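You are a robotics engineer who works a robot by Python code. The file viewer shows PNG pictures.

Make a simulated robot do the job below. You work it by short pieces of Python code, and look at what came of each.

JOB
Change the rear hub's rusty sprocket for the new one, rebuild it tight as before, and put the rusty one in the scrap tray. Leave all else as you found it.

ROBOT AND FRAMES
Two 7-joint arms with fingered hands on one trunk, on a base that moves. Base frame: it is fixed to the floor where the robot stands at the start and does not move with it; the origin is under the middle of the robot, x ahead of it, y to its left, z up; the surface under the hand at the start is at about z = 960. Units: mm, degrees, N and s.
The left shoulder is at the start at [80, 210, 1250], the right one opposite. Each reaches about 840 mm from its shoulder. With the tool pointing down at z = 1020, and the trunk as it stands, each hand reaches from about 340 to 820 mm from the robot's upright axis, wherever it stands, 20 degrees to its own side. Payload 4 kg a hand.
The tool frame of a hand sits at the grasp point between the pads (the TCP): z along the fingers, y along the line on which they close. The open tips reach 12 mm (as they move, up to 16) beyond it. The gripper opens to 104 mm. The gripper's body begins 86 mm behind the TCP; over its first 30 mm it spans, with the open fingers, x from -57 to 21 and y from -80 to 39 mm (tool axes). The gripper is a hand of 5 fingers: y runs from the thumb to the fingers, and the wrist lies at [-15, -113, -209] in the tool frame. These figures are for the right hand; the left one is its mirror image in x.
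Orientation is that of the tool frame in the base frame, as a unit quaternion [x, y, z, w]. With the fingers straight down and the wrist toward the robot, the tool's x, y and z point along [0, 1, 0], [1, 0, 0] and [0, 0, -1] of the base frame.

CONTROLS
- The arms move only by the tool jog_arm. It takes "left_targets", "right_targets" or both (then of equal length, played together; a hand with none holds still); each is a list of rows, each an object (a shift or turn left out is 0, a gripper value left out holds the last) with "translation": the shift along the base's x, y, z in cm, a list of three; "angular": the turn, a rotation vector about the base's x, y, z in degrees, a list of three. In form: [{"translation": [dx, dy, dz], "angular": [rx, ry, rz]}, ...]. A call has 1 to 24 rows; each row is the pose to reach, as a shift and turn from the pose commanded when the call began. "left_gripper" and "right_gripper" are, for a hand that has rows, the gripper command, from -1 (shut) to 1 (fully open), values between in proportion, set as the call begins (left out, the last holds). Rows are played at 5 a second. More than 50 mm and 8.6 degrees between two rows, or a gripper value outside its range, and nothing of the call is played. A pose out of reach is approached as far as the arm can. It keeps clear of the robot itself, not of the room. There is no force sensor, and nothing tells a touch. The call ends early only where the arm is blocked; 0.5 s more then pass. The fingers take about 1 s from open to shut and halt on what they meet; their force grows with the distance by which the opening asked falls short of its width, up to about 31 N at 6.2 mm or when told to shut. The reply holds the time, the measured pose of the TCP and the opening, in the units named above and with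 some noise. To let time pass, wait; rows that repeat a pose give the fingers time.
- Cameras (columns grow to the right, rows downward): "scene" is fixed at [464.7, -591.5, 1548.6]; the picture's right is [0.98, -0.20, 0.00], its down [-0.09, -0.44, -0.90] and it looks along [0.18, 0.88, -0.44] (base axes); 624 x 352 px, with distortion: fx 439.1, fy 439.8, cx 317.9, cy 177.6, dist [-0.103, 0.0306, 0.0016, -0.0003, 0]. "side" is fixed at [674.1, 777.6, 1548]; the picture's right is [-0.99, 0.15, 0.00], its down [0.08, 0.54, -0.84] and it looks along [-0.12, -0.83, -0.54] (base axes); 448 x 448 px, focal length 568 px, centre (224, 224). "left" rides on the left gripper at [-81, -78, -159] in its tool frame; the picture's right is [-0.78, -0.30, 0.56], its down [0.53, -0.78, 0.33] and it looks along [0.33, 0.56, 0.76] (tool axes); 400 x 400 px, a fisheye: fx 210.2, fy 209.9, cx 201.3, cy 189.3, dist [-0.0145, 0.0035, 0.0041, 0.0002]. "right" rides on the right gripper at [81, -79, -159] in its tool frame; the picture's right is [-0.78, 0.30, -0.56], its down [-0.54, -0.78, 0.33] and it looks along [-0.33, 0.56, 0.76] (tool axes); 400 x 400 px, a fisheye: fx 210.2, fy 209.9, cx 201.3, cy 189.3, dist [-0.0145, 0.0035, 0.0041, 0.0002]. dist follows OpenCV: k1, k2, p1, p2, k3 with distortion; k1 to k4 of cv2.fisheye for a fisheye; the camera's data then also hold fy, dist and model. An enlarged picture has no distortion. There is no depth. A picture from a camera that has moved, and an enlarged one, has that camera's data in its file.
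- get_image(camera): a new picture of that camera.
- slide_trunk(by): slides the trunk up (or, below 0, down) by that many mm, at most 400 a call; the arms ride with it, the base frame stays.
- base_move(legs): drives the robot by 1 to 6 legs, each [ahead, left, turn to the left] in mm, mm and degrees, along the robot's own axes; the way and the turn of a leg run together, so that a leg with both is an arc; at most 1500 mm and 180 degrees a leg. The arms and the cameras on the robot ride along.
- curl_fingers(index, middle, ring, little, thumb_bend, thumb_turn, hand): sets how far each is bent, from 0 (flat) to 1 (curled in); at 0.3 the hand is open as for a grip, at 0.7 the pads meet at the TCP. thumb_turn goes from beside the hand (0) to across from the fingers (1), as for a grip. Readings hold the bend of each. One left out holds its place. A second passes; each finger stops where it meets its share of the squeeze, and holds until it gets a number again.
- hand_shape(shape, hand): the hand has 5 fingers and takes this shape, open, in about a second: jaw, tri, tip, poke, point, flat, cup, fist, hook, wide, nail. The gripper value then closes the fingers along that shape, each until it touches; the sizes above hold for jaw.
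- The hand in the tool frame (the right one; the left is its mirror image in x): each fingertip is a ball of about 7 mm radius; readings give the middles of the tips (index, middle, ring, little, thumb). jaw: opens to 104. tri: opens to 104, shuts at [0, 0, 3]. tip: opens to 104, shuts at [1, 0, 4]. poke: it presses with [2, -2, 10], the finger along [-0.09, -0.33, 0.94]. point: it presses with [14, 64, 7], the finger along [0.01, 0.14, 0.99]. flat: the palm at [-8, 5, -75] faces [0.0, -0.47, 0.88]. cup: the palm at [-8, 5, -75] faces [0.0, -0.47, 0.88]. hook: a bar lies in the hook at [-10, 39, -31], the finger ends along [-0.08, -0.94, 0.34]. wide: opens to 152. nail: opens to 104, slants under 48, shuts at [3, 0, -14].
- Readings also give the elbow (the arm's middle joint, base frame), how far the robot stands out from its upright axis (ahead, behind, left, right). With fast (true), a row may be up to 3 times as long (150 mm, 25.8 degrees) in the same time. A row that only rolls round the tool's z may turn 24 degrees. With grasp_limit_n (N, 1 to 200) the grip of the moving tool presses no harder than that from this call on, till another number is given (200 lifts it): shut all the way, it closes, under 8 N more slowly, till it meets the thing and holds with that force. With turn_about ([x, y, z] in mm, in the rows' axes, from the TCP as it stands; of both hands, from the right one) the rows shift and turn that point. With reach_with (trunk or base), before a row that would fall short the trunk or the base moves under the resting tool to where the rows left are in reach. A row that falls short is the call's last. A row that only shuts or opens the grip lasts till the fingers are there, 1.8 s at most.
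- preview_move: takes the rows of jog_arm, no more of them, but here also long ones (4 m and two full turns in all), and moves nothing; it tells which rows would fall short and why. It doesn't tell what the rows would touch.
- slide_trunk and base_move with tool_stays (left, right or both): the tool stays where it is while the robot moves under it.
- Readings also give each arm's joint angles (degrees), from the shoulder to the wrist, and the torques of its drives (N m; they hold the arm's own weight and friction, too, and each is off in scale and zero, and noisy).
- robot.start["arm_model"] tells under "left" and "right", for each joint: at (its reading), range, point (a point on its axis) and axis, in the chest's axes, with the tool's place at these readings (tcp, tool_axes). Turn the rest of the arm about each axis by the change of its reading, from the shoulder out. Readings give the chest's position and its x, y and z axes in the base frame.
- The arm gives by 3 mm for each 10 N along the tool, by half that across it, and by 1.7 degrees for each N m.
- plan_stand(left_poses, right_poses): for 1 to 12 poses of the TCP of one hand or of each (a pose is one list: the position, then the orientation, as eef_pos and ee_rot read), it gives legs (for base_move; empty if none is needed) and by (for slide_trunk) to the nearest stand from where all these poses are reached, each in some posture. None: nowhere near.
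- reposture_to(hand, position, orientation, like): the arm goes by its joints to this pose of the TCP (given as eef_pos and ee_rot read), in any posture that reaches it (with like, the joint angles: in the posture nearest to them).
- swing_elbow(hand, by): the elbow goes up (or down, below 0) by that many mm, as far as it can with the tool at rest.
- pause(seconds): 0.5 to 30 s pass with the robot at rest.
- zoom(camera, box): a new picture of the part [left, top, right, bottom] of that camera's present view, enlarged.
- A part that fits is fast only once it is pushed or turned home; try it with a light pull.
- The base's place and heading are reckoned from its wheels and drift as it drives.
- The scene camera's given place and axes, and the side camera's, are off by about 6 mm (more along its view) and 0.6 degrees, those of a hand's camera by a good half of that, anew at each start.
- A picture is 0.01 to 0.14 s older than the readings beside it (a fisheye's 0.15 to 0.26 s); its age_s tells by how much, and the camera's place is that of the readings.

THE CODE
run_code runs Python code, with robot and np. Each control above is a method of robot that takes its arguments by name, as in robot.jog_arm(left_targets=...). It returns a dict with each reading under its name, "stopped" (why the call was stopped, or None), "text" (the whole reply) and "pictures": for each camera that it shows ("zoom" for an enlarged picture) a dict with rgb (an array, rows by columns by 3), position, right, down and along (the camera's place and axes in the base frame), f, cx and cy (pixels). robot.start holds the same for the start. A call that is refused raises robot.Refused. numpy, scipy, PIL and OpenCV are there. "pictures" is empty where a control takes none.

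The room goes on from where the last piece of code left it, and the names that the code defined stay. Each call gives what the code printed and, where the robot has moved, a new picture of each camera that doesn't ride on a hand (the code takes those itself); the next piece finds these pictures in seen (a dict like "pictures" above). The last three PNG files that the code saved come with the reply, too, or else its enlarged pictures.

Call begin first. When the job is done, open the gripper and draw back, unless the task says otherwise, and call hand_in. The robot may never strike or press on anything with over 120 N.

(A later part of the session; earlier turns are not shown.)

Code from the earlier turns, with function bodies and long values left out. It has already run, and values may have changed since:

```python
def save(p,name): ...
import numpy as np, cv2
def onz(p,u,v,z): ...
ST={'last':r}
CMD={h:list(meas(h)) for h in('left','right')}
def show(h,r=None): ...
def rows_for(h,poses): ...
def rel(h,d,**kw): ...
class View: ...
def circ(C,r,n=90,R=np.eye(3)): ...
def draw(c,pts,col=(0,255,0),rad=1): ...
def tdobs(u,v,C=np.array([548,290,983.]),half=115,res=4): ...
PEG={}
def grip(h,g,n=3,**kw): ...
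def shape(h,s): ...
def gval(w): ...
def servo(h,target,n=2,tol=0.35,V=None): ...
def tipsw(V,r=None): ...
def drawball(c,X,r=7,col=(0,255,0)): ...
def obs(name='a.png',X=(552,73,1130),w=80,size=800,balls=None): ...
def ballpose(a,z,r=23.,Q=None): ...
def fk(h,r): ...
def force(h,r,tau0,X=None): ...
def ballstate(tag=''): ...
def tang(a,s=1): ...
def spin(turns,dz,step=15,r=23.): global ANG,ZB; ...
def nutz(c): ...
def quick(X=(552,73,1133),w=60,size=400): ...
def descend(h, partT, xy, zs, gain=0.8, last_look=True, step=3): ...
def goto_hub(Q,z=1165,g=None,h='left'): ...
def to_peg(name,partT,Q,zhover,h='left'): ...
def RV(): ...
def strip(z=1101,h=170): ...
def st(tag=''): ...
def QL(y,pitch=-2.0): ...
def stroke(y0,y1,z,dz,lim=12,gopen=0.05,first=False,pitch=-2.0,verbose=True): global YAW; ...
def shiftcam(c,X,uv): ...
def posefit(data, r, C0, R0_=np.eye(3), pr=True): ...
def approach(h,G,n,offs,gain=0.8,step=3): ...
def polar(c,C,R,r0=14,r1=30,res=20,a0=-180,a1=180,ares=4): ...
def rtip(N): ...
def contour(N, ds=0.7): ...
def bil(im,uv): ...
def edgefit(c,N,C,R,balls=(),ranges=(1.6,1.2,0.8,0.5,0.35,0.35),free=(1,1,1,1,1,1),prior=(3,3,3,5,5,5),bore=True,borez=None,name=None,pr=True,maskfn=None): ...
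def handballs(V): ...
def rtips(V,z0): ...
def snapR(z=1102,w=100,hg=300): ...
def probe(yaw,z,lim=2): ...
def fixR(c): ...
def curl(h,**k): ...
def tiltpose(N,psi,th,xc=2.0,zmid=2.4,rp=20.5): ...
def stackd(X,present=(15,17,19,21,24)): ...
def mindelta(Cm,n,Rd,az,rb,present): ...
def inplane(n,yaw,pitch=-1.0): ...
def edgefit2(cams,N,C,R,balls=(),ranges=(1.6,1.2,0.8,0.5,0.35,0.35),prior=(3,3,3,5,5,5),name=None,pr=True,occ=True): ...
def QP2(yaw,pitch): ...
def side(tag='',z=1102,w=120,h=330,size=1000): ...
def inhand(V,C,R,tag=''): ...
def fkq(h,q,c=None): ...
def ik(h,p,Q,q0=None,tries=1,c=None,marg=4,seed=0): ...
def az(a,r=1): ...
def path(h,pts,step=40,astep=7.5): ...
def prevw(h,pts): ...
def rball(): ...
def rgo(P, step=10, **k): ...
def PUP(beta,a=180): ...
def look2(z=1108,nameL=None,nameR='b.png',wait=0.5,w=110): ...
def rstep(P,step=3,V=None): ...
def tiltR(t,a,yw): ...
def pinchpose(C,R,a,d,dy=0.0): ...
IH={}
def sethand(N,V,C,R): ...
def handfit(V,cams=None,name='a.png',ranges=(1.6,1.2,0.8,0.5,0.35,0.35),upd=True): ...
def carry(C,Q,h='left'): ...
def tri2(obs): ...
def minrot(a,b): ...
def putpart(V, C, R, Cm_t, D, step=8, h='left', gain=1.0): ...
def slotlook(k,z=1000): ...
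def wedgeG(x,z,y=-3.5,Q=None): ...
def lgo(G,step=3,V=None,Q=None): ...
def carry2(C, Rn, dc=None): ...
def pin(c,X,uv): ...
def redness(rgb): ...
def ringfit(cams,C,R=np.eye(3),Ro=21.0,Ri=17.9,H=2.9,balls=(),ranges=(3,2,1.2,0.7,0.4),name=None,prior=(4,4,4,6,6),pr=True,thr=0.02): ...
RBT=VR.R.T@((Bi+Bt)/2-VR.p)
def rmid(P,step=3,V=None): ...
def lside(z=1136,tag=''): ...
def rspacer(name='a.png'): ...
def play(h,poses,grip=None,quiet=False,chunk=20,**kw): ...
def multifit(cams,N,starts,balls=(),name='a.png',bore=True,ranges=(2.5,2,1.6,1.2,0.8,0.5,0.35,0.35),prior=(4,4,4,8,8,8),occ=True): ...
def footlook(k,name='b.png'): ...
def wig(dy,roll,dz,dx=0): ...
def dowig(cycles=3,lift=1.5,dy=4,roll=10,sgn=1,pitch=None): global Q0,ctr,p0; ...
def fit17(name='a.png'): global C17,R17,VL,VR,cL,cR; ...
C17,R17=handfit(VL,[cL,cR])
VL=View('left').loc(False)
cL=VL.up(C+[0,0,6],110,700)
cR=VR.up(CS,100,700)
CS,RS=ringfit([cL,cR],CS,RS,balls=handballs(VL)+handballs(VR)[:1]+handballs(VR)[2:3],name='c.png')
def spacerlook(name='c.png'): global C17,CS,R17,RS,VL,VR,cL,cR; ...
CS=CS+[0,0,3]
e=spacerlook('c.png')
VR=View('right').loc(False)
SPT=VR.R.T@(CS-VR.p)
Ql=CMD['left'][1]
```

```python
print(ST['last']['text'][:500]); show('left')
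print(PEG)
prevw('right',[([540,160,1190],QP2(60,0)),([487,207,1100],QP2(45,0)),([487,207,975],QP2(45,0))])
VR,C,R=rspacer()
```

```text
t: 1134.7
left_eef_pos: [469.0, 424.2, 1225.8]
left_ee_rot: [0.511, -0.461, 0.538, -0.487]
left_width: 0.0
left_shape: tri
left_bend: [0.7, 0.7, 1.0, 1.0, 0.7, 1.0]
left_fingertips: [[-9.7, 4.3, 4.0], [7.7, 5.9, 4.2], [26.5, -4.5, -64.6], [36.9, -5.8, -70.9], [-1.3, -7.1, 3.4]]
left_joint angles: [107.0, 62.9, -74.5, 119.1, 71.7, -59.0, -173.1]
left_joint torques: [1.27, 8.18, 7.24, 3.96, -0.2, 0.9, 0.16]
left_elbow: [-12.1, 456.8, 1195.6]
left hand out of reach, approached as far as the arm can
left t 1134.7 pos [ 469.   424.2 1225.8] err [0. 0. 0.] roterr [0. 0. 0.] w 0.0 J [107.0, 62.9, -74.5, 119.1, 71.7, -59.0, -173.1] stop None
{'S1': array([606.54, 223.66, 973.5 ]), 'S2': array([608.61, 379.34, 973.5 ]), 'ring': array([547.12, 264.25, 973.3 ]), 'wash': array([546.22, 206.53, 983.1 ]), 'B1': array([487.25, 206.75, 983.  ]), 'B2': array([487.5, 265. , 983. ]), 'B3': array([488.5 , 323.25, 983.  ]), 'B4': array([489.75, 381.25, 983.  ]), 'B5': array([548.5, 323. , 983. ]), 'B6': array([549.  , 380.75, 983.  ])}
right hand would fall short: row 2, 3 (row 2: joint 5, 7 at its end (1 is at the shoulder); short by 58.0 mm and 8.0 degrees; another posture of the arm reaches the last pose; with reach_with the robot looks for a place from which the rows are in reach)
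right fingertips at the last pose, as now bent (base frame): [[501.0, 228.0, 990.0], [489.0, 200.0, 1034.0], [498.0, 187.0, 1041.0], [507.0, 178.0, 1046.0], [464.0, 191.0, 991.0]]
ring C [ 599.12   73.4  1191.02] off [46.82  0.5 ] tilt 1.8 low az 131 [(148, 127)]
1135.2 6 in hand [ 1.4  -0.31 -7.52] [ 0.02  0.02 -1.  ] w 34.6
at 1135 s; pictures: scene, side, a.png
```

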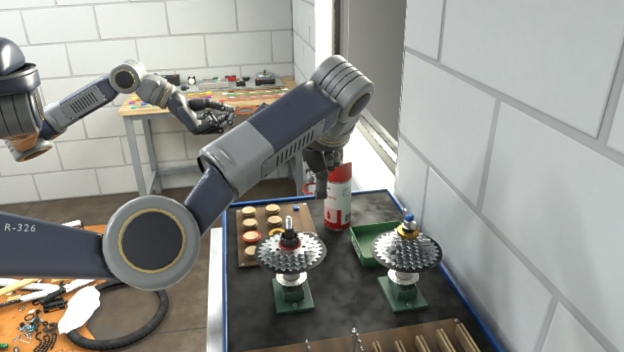

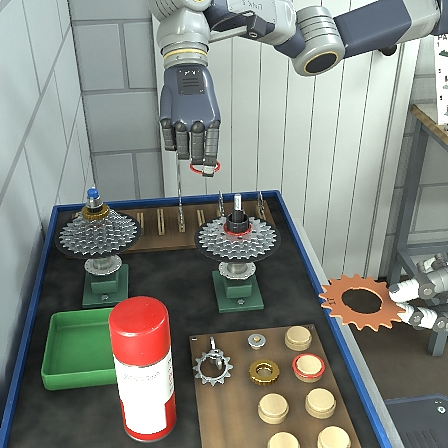

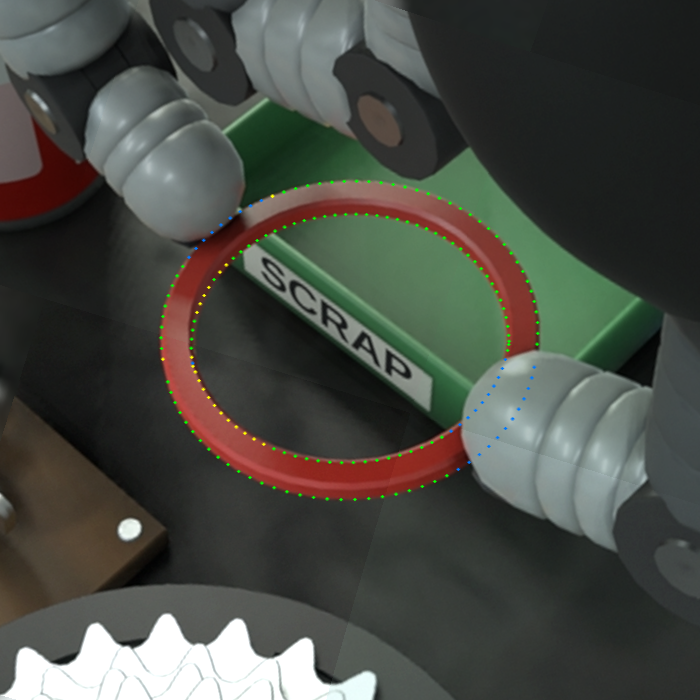

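```python
show('right')
def pv(h,pts):
    r=robot.preview_move(**{h+'_targets':rows_for(h,[(np.array(p,float),Q) for p,Q in pts])}); t=r['text'].split('\n')[0]; return t[:330]
for nm,yw in [('B1',55),('B1',65),('B5',90),('B3',90),('B5',80),('B3',80)]:
    P_=PEG[nm]; print(nm,yw,pv('right',[([550,170,1190],QP2(85,0)),([P_[0],P_[1],1130],QP2(yw,0)),([P_[0],P_[1],1050],QP2(yw,0)),([P_[0],P_[1],974],QP2(yw,0))]))
```

```text
right t 1135.2 pos [ 599.8   73.7 1183.9] err [-2.04  1.75  2.43] roterr [-0.34  0.23 -0.11] w 34.6 J [-6.7, 82.5, -39.8, 34.4, -106.4, 88.9, 124.5] stop None
B1 55 right hand would fall short: row 2, 3 (row 2: joint 5, 7 at its end (1 is at the shoulder); short by 4.0 mm and 1.0 degrees; another posture of the arm reaches the last pose; with reach_with the robot looks for a place from which the rows are in reach)
B1 65 every row is in reach
B5 90 right hand would fall short: row 2, 3, 4 (row 2: joint 4 at its end (1 is at the shoulder); short by 57.0 mm and 2.0 degrees; no clear posture reaches the last pose from here; it does with the base 71.0 mm ahead and 71.0 to the left and the trunk moved by -150.0; with reach_with the robot looks for a place from which the rows ar
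B3 90 right hand would fall short: row 4 (row 4: joint 4 at its end (1 is at the shoulder); short by 57.0 mm and 0.0 degrees; the last pose is in reach with the trunk moved by -100.0 mm; with reach_with the robot looks for a place from which the rows are in reach)
B5 80 right hand would fall short: row 2, 3, 4 (row 2: joint 4 at its end (1 is at the shoulder); short by 38.0 mm and 1.0 degrees; no clear posture reaches the last pose from here; it does with the base 71.0 mm ahead and 71.0 to the left; with reach_with the robot looks for a place from which the rows are in reach)
B3 80 every row is in reach
at 1135 s; pictures: scene, side
```

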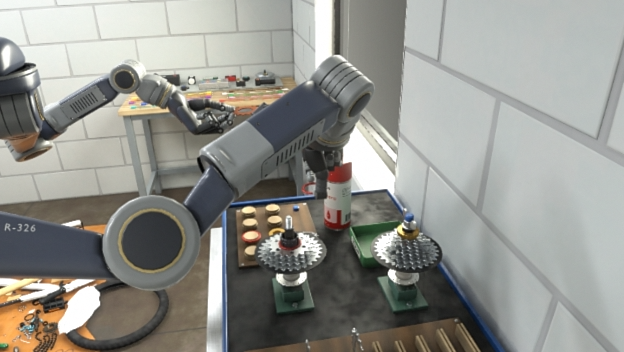

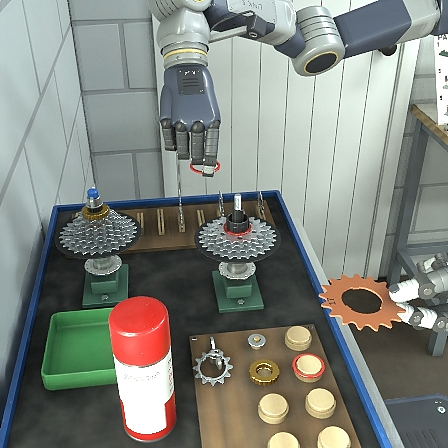

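```python
QB=QP2(76,0); P_=PEG['B3']
pts=[([550,170,1190],QP2(85,0)),([490,255,1150],QP2(78,0)),([490,262,1040],QB),([P_[0],P_[1]-3,1015],QB)]
t=pv('right',pts+[([P_[0],P_[1],972],QB)]); print(t)
if 'every row' in t:
    play('right',path('right',pts,step=22),quiet=True); show('right')
    VR,C,R=rspacer()
    cP=VR.up([P_[0],P_[1],990],110,800); draw(cP,circ(P_,15,36),(0,255,0)); save(cP,'b.png')
```

```text
every row is in reach
right t 1140.5 pos [ 487.3  324.6 1018.5] err [-1.2   4.35  3.5 ] roterr [-0.23  0.03 -0.25] w 35.4 J [-38.8, 72.0, -48.6, 21.0, -118.6, 52.4, 152.8] stop None
ring C [ 486.9   321.91 1024.93] off [-65.4  249.01] tilt 1.9 low az 142 [(135, 128)]
1141.0 3 in hand [ 0.89 -0.23 -7.42] [ 0.03  0.01 -1.  ] w 35.4
at 1141 s; pictures: scene, side, a.png, b.png
```

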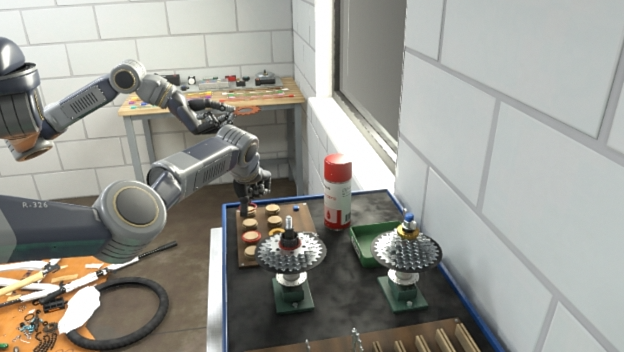

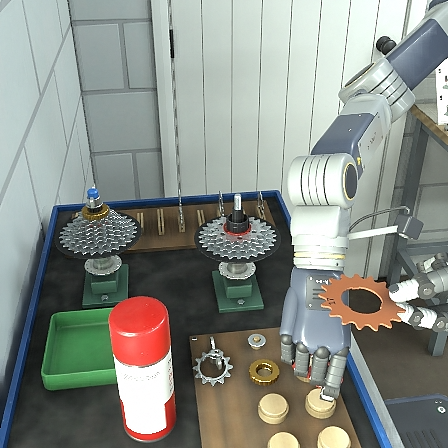

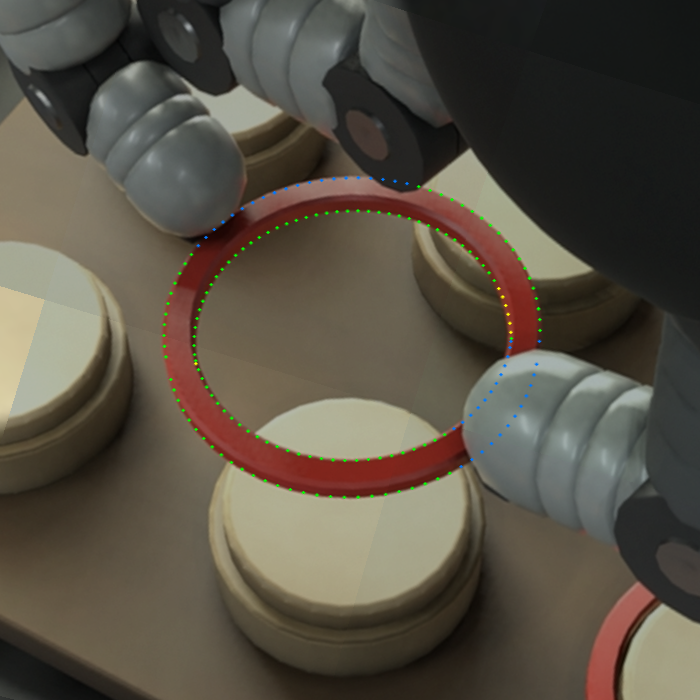

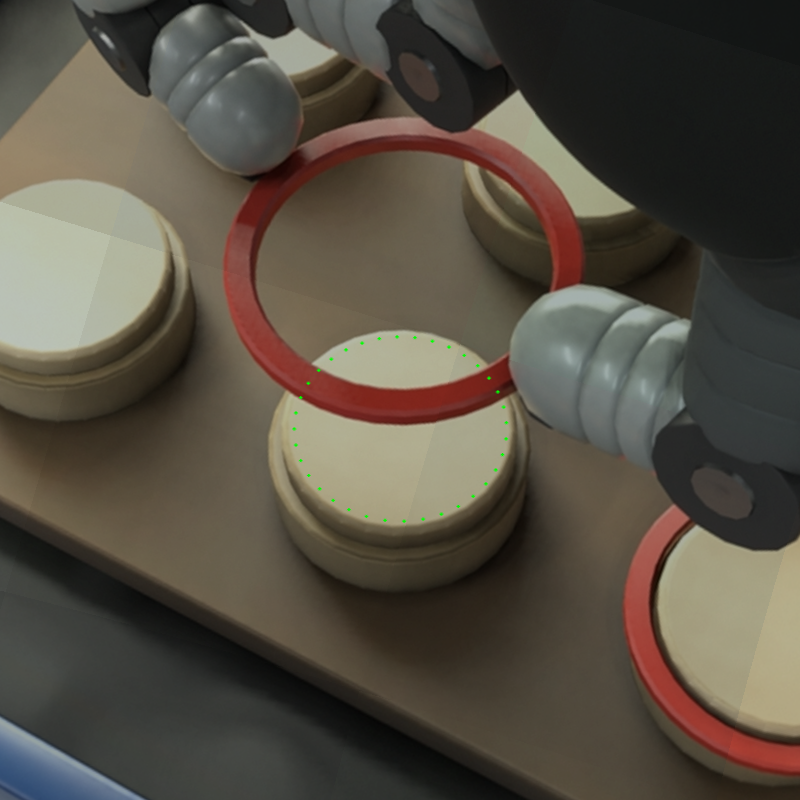

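```python
for z in (998,988):
    e=np.array([P_[0],P_[1],z])-C; rel('right',e,step=6,quiet=True)
    VR,C,R=rspacer()
cP=VR.up([P_[0],P_[1],985],70,800); draw(cP,circ(P_,15,36),(0,255,0)); save(cP,'b.png')
print(C-P_)
```

```text
ring C [486.51 322.85 998.  ] off [-65.79 249.95] tilt 1.7 low az 147 [(131, 119)]
1143.7 3 in hand [ 0.97 -0.27 -7.52] [ 0.03  0.01 -1.  ] w 35.4
ring C [489.21 322.65 988.06] off [-63.09 249.75] tilt 1.8 low az 154 [(135, 125)]
1145.1 3 in hand [ 0.97 -0.31 -7.54] [ 0.03  0.   -1.  ] w 35.4
[ 0.71 -0.6   5.06]
at 1145 s; pictures: scene, side, a.png, b.png
```

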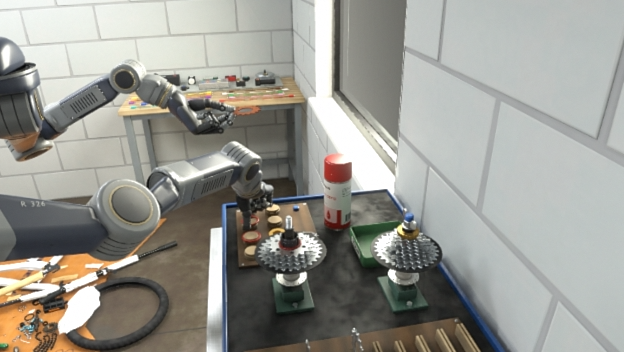

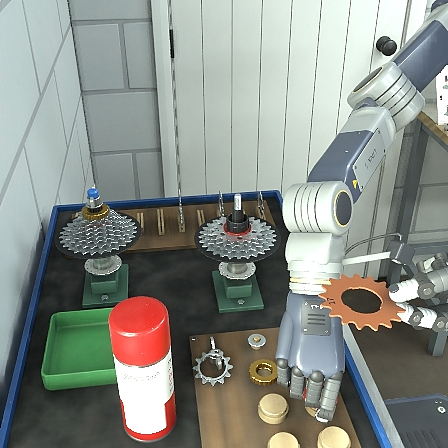

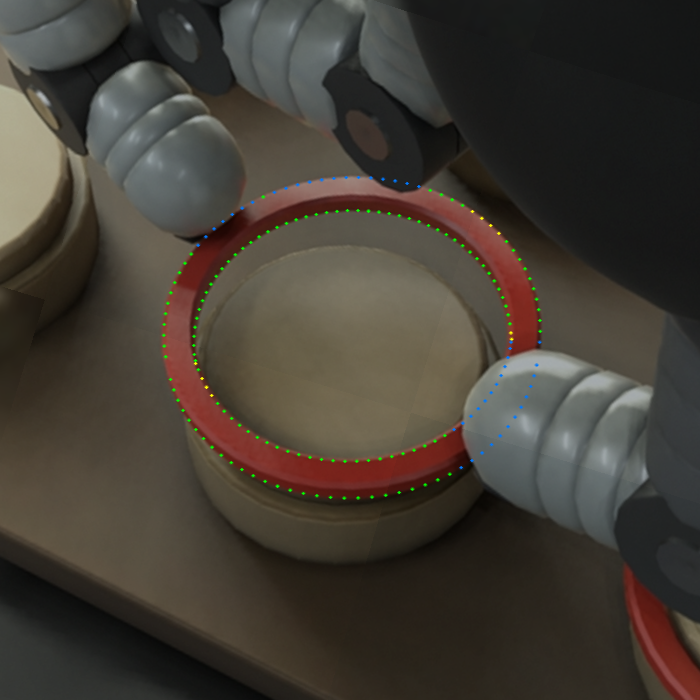

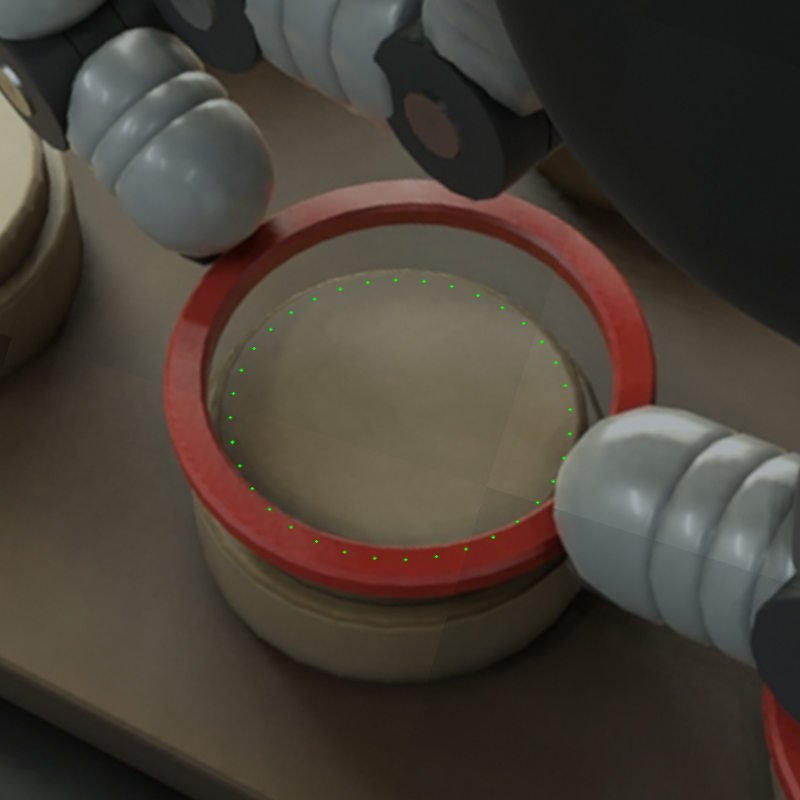

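```python
e=np.array([P_[0],P_[1],985.3])-C; rel('right',e*[0.8,0.8,1],step=3,quiet=True)
VR,C,R=rspacer(); print(C-P_)
e=np.array([P_[0],P_[1],981.2])-C; rel('right',e*[0.6,0.6,1],step=2,quiet=True)
VR,C,R=rspacer(); print(C-P_)
```

```text
ring C [488.52 322.88 985.17] off [-63.78 249.98] tilt 1.8 low az 156 [(136, 127)]
1146.1 3 in hand [ 0.98 -0.31 -7.54] [ 0.03  0.   -1.  ] w 35.4
[ 0.02 -0.37  2.17]
ring C [488.68 324.25 980.76] off [-63.62 251.35] tilt 3.0 low az 171 [(133, 100)]
1147.3 3 in hand [ 0.76 -0.01 -7.57] [ 0.05 -0.01 -1.  ] w 35.4
[ 0.18  1.   -2.24]
at 1147 s; pictures: scene, side, a.png
```

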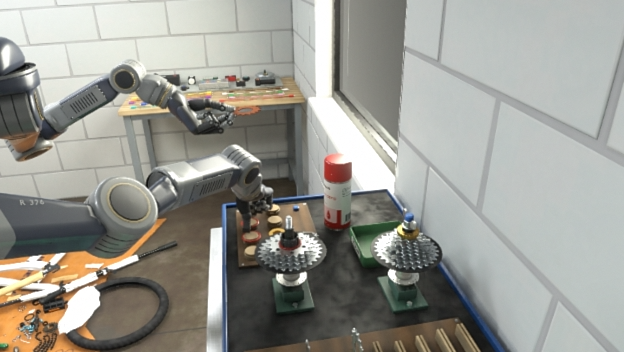

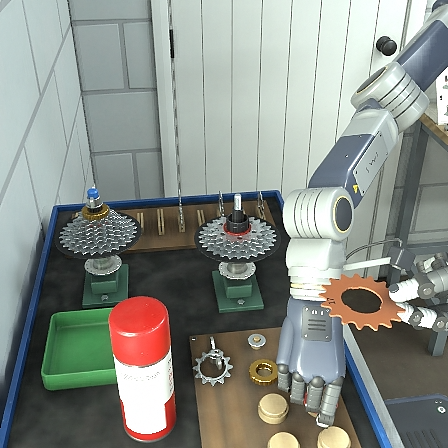

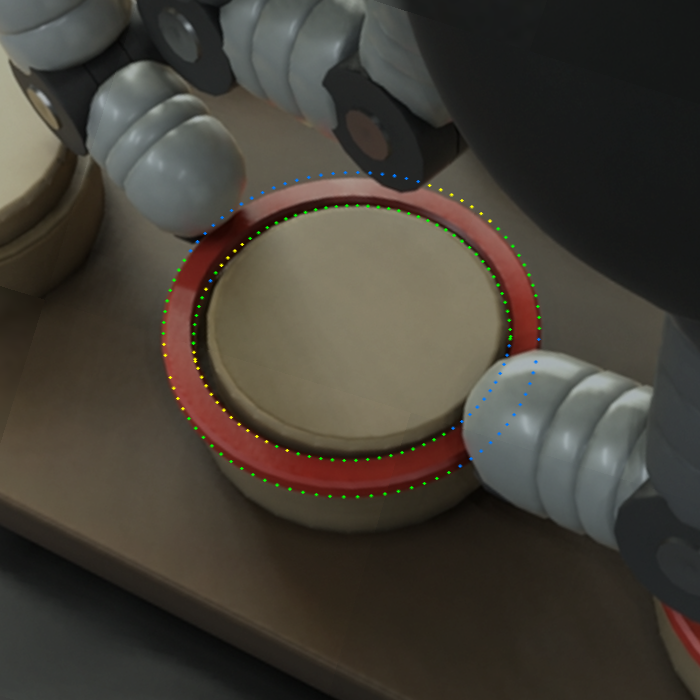

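```python
print(grip('right',gval(47),n=5)[0])
rel('right',[0,0,12],step=4,quiet=True); rel('right',[0,-3,25],step=10,quiet=True)
VR=View('right').loc(False); cP=VR.up([P_[0],P_[1],980],110,700)
ringfit([cP],np.array([P_[0],P_[1],980.]),name='a.png')
play('right',path('right',[([490,262,1040],QB),([490,255,1150],QP2(78,0)),([550,170,1200],QP2(85,0))],step=30),quiet=True)
VR=View('right').loc(False); save(VR.up([612,235,978],110,800),'b.png'); save(VR.up([735,175,965],260,800),'c.png')
```

```text
46.9
ring C [487.61 323.58 982.46] off [-64.69 250.68] tilt 1.0 low az 148 [(153, 114)]
at 1155 s; pictures: scene, side, a.png, b.png, c.png
```

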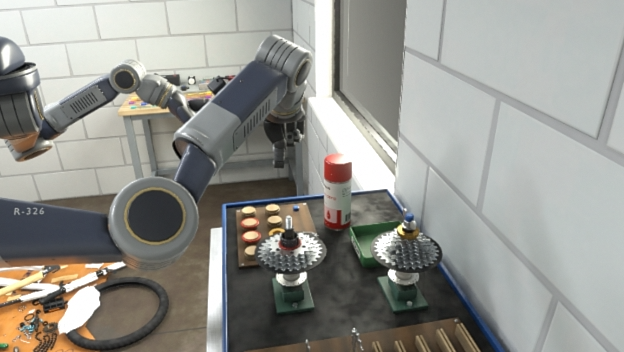

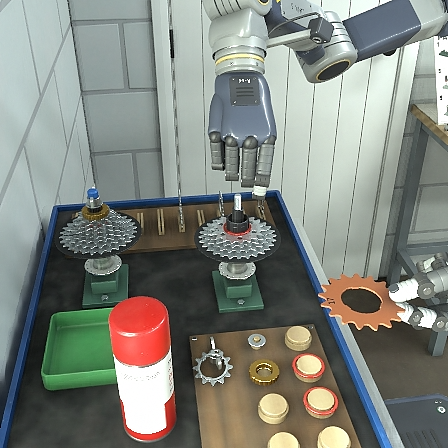

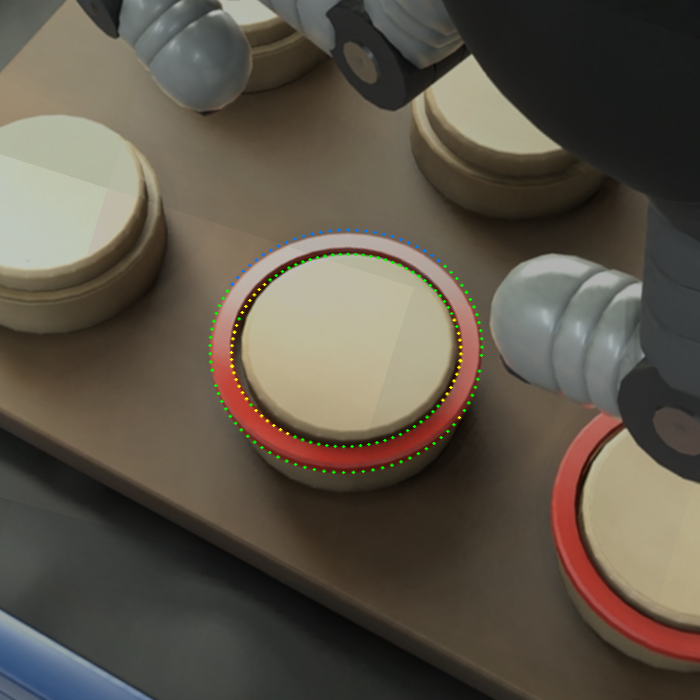

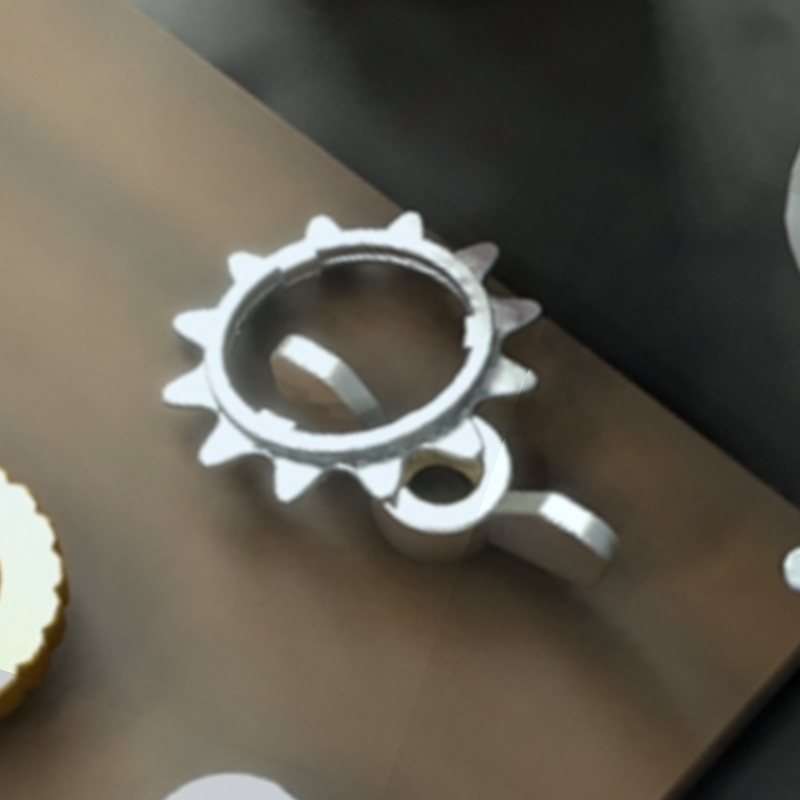

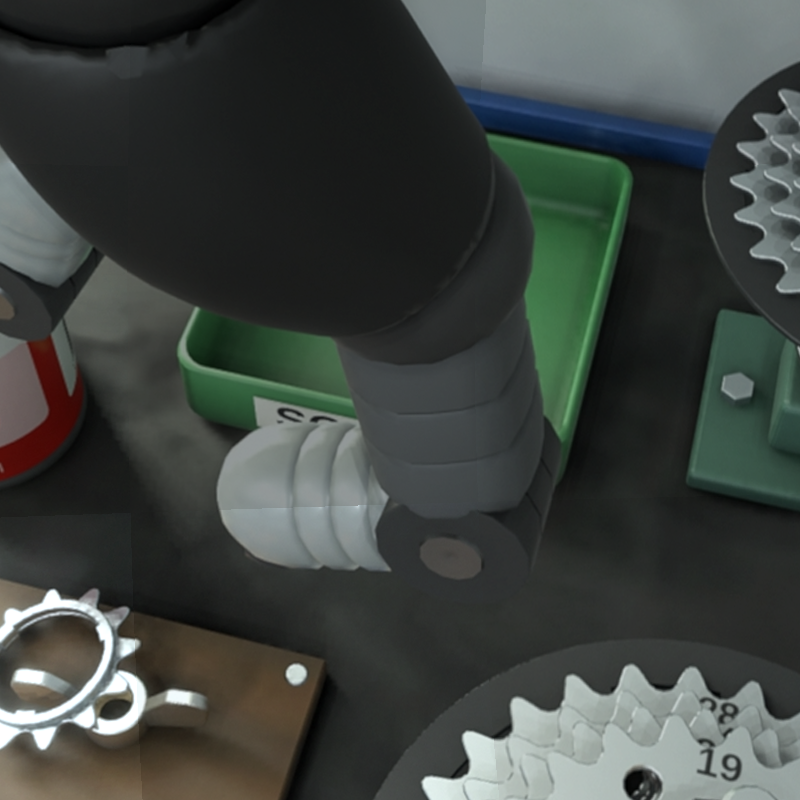

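```python
cT=VR.up([735,175,965],260,800)
for uv in [(180,355),(632,175),(567,445),(195,310),(485,135)]: print(uv,onz(cT,uv,985).round(1))
play('right',path('right',[([600,0,1230],QP2(90,0)),([640,-60,1230],QP2(90,-10))],step=35),quiet=True); show('right')
VR=View('right').loc(False); cT=VR.up([735,175,965],260,800); save(cT,'a.png')
for b in (35,45):
    Qt=PUP(b,180)
    print(b,pv('left',[([500,250,1220],PUP(15,180)),([600,180,1200],PUP(30,180)),([690,175,1100],Qt),([705,175,1003],Qt)]))
```

```text
Traceback (most recent call last):
  File "code203", line 2, in <module>
    for uv in [(180,355),(632,175),(567,445),(195,310),(485,135)]: print(uv,onz(cT,uv,985).round(1))
                                                                            ~~~^^^^^^^^^^^
TypeError: onz() missing 1 required positional argument: 'z'
at 1155 s; pictures: none, as the robot has not moved
```

```python
for uv in [(180,355),(632,175),(567,445),(195,310),(485,135)]: print(uv,onz(cT,uv[0],uv[1],985).round(1))
play('right',path('right',[([600,0,1230],QP2(90,0)),([640,-60,1230],QP2(90,-10))],step=35),quiet=True); show('right')
VR=View('right').loc(False); cT=VR.up([735,175,965],260,800); save(cT,'a.png')
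for b in (35,45):
    Qt=PUP(b,180)
    print(b,pv('left',[([500,250,1220],PUP(15,180)),([600,180,1200],PUP(30,180)),([690,175,1100],Qt),([705,175,1003],Qt)]))
```

```text
(180, 355) [720.8 243.  985. ]
(632, 175) [833.8 117.6 985. ]
(567, 445) [717.5 118.4 985. ]
(195, 310) [739.2 244.3 985. ]
(485, 135) [840.2 171.  985. ]
right t 1157.5 pos [ 637.6  -58.9 1232.7] err [-2.4  1.1  2.7] roterr [-0.13  0.    0.  ] w 47.0 J [7.1, 87.6, -34.2, 26.0, -96.9, 97.1, 109.2] stop None
35 every row is in reach
45 every row is in reach
at 1158 s; pictures: scene, side, a.png
```

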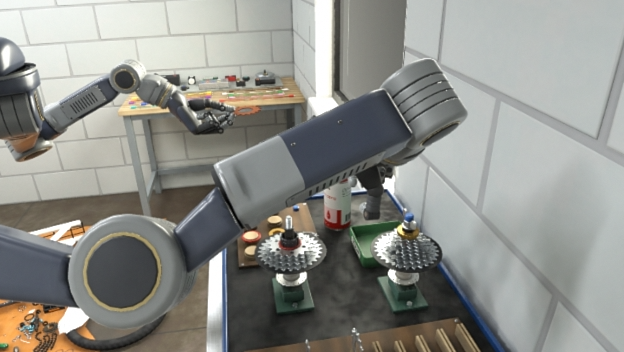

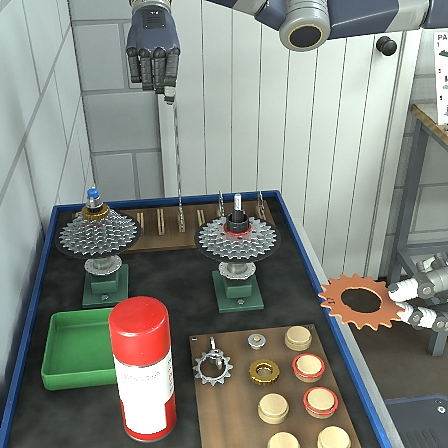

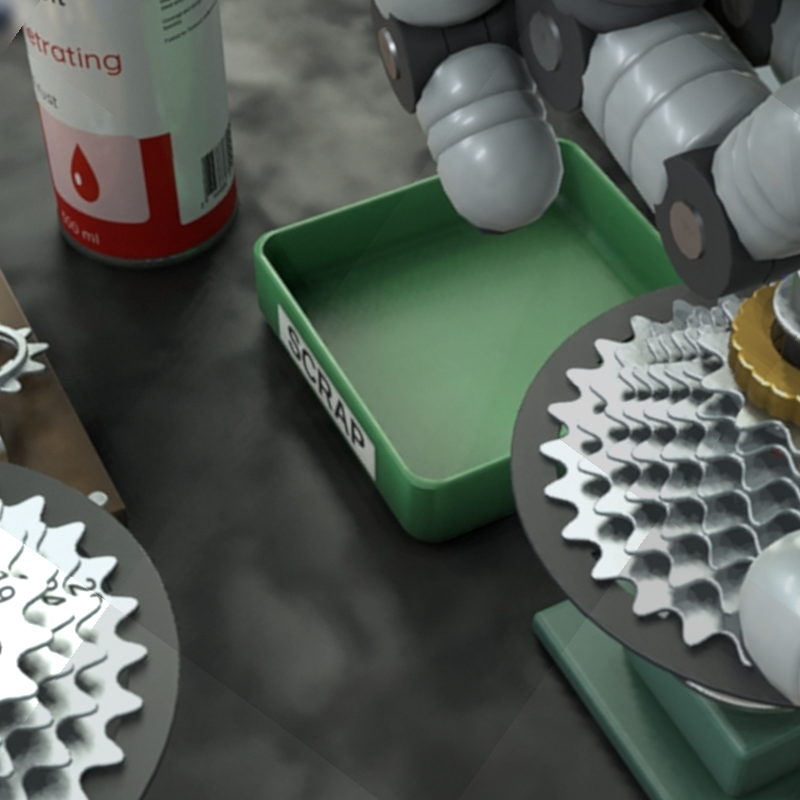

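```python
for z in (985,995):
    for uv in [(258,243),(425,490),(572,142)]: print(z,uv,onz(cT,uv[0],uv[1],z).round(1))
for uv in [(425,543),(262,305),(150,265)]: print(960,uv,onz(cT,uv[0],uv[1],960).round(1))
sd=seen['side']
for uv in [(52,312),(42,375),(44,386)]: print(uv,onz(sd,uv[0],uv[1],985).round(1),onz(sd,uv[0],uv[1],960).round(1))
```

```text
985 (258, 243) [718.  244.9 985. ]
985 (425, 490) [715.8 123.5 985. ]
985 (572, 142) [840.  240.5 985. ]
995 (258, 243) [713.9 234.6 995. ]
995 (425, 490) [711.8 116.3 995. ]
995 (572, 142) [832.8 230.3 995. ]
960 (425, 543) [715.9 123.1 960. ]
960 (262, 305) [716.1 241.  960. ]
960 (150, 265) [689.6 278.2 960. ]
(52, 312) [833.1 111.9 985. ] [840.2  82.4 960. ]
(42, 375) [832.9 235.  985. ] [840.  210.9 960. ]
(44, 386) [828.2 254.1 985. ] [835.1 230.9 960. ]
at 1158 s; pictures: none, as the robot has not moved
```

```python
Qt=PUP(45,190)
print(Qt[:,2])
pts=[([500,250,1220],PUP(15,180)),([600,180,1200],PUP(30,185)),([735,168,1130],Qt),([757,172,1062],Qt)]
t=pv('left',pts+[([760,172,1010],Qt)]); print(t)
if 'every row' in t:
    play('left',path('left',pts,step=25),quiet=True); show('left')
    VL=View('left').loc(False); VR=View('right',wait=0).loc(False); C=VL.p+VL.R@IH['C']; print(C,len(VL.obs),VL.p)
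    save(VL.up(C-[0,0,20],220,700),'a.png'); save(VR.up([750,200,1060],330,800),'b.png')
```

```text
[ 0.7   0.12 -0.71]
left hand would fall short: row 4, 5 (row 4: joint 4 at its end (1 is at the shoulder); short by 55.0 mm and 0.0 degrees; no clear posture reaches the last pose from here; it does with the base 100.0 mm ahead and 0.0 to the left; it does with the tool turned by [5.0, -30.0, 0.0] degrees about the base axes; with reach_with the r
at 1158 s; pictures: scene, side
```

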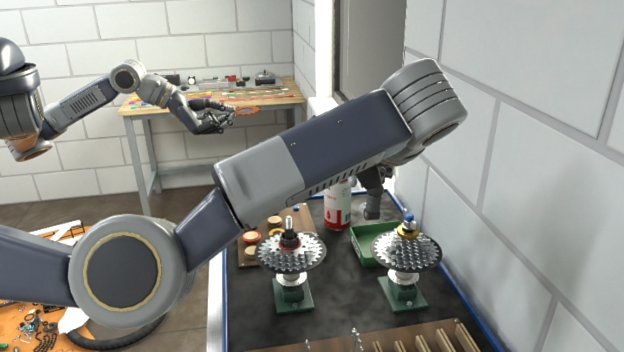

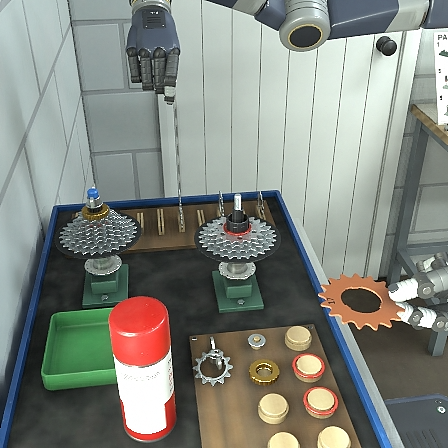

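```python
for b,yw,x in [(35,190,748),(35,190,738),(32,190,748),(30,192,750),(35,186,745)]:
    Qt=PUP(b,yw)
    print(b,yw,x,pv('left',[([500,250,1220],PUP(15,180)),([600,180,1200],PUP(25,185)),([x-25,168,1120],Qt),([x-5,172,1050],Qt),([x,172,1002],Qt)])[:260])
```

```text
35 190 748 every row is in reach
35 190 738 every row is in reach
32 190 748 every row is in reach
30 192 750 every row is in reach
35 186 745 every row is in reach
at 1158 s; pictures: scene, side
```

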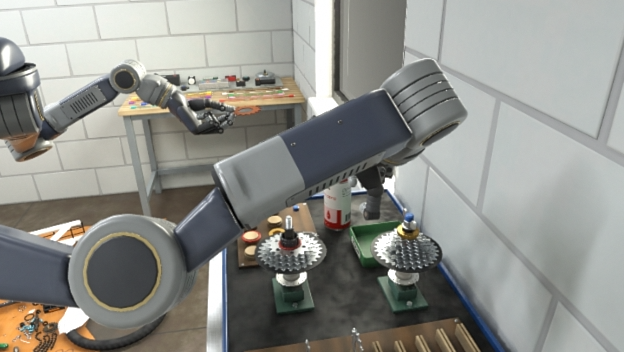

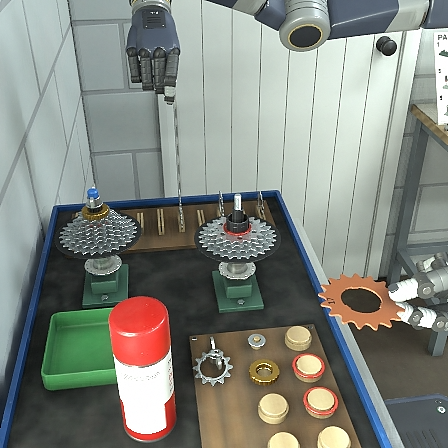

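```python
Qt=PUP(35,190); x=746
play('left',path('left',[([500,250,1220],PUP(15,180)),([600,180,1200],PUP(25,185)),([x-25,170,1130],Qt),([x-5,173,1060],Qt)],step=25),quiet=True); show('left')
VL=View('left').loc(False); VR=View('right',wait=0).loc(False); C=VL.p+VL.R@IH['C']; print(C,len(VL.obs),VL.p)
save(VL.up(C-[0,0,20],220,700),'a.png'); save(VR.up([720,200,1080],360,800),'b.png')
```

```text
left t 1163.4 pos [ 741.5  171.4 1059.9] err [ 0.5 -1.6 -0.1] roterr [ 0.    0.16 -0.02] w 0.0 J [9.0, 80.0, -78.5, 33.2, 64.7, -72.8, -145.0] stop None
[ 771.24  176.51 1041.42] 1 [ 743.36  170.99 1060.23]
at 1164 s; pictures: scene, side, a.png, b.png
```

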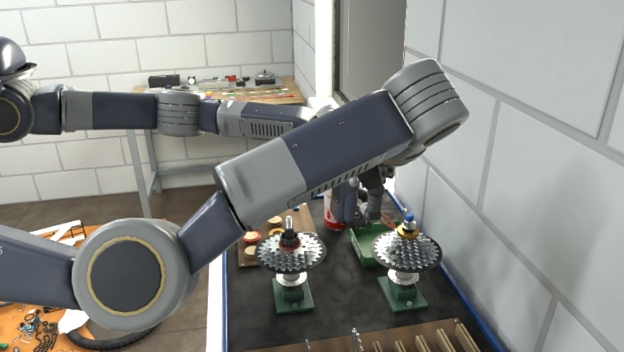

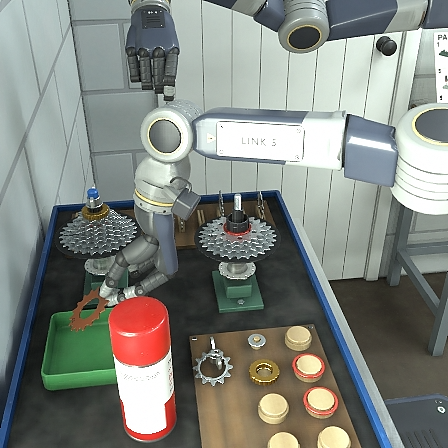

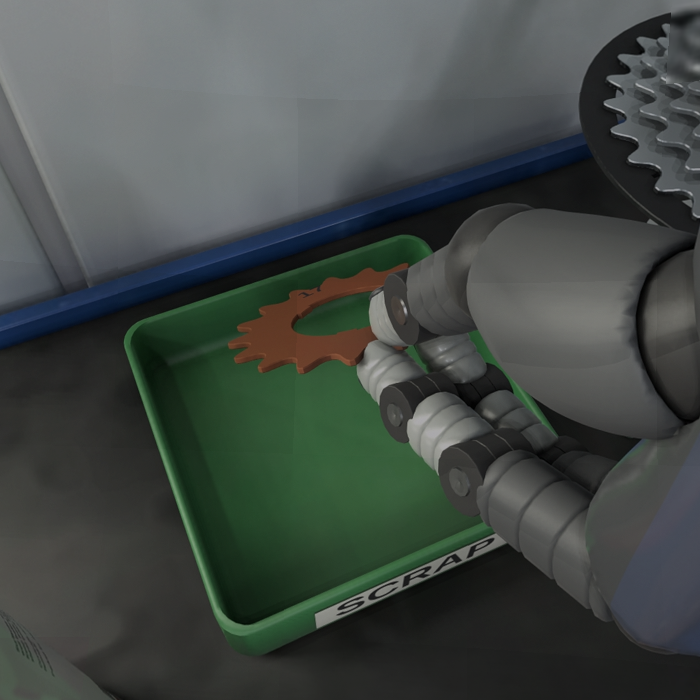

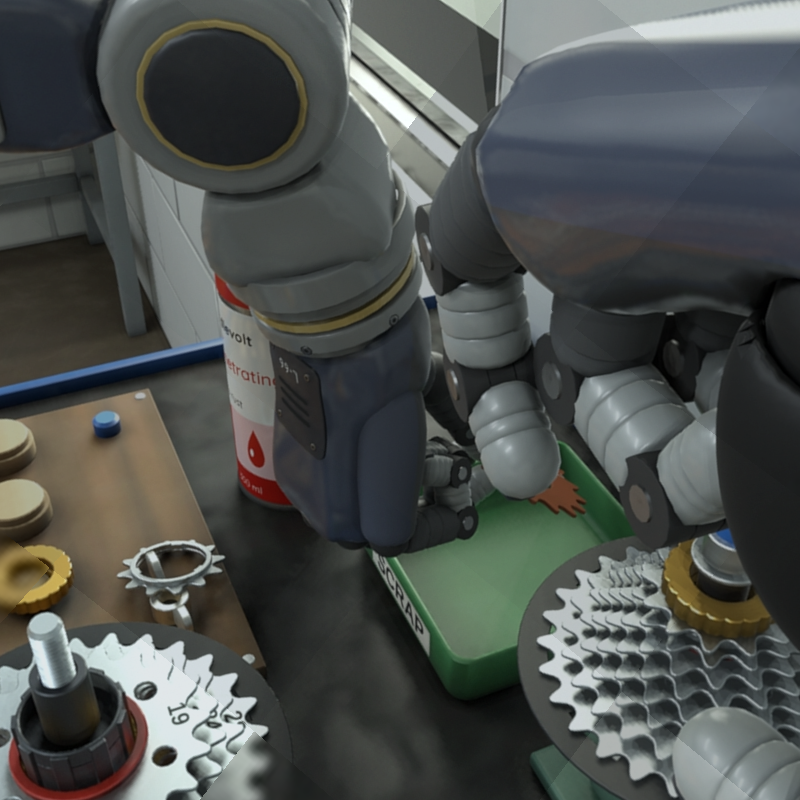

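```python
rel('left',[3,1,-40],step=10,quiet=True); rel('left',[0,0,-12],step=4)
VL=View('left').loc(False); VR=View('right',wait=0).loc(False); C=VL.p+VL.R@IH['C']; R=VL.R@IH['R']; print(C,len(VL.obs),VL.p, 'edge z',C[2]-36*np.sqrt(1-R[2,2]**2)-1.4)
save(VL.up(C-[20,0,0],200,700),'a.png'); save(VR.up([745,180,995],200,800),'b.png')
```

```text
left t 1166.8 pos [ 745.9  171.7 1010.3] err [ 1.9 -2.3  2.3] roterr [ 0.    0.16 -0.02] w 0.0 J [6.0, 75.6, -78.0, 26.4, 63.3, -66.9, -147.6] stop None
[774.59 177.82 991.2 ] 1 [ 746.75  172.31 1010.07] edge z 967.9759434847981
at 1167 s; pictures: scene, side, a.png, b.png
```

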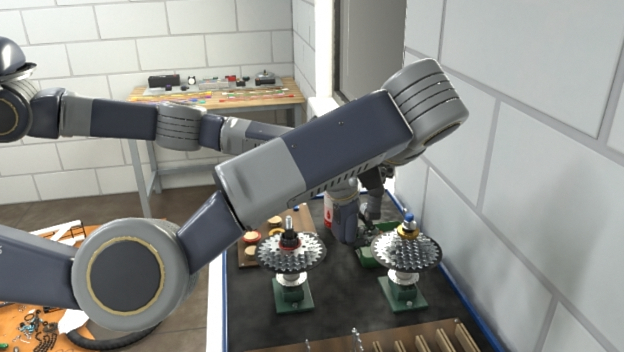

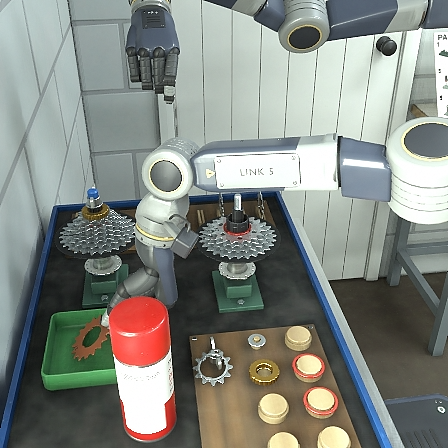

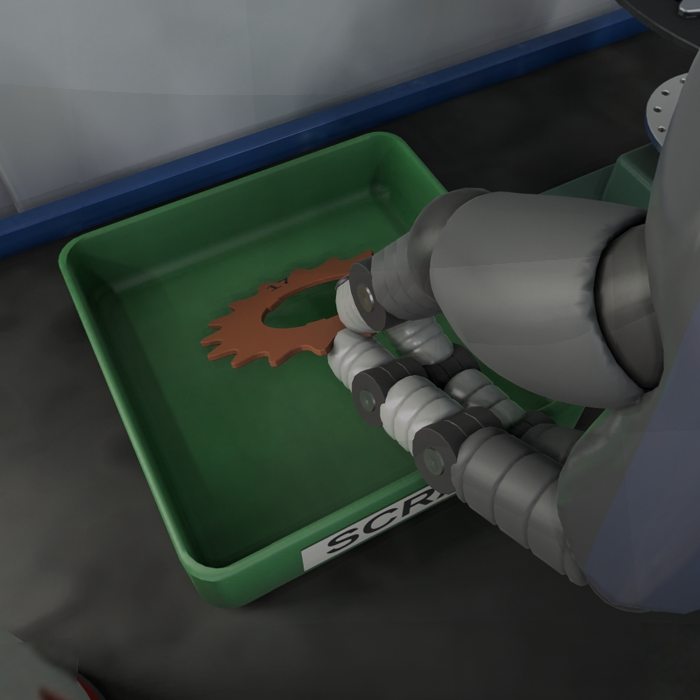

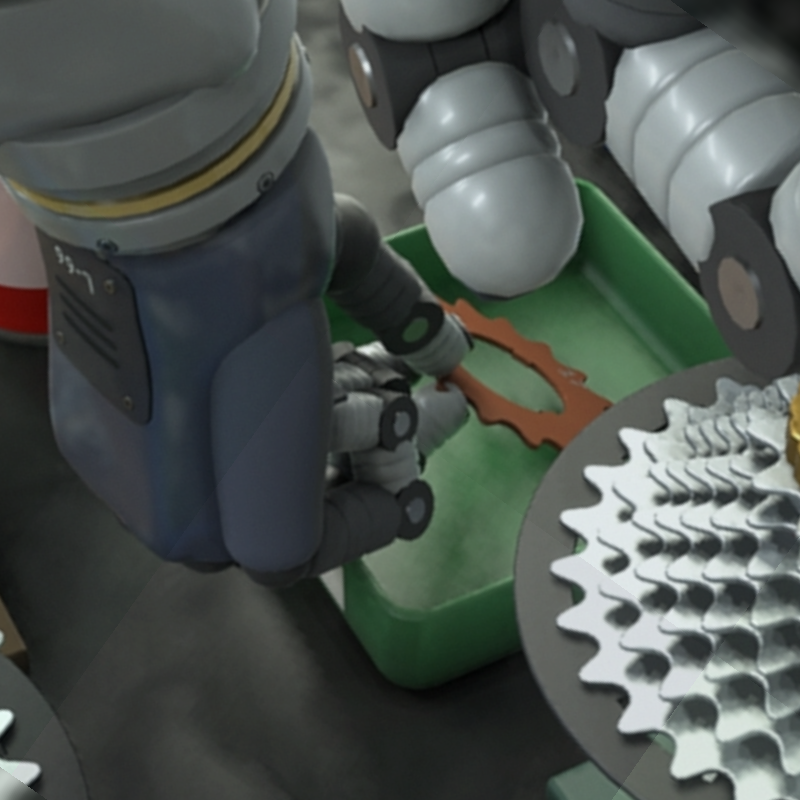

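```python
rel('left',[0,0,-2.5],step=2,quiet=True)
print(grip('left',gval(7),n=4)[0])
rel('left',[-10,-1.5,2],step=2,quiet=True)
VL=View('left').loc(False); save(VL.up([770,180,975],200,700),'b.png')
rel('left',[-8,-1,25],step=8,quiet=True); rel('left',[-10,-2,60],step=20,quiet=True)
VL=View('left').loc(False); cT=VL.up([778,180,965],200,700); save(cT,'a.png')
```

```text
4.4
at 1176 s; pictures: scene, side, b.png, a.png
```

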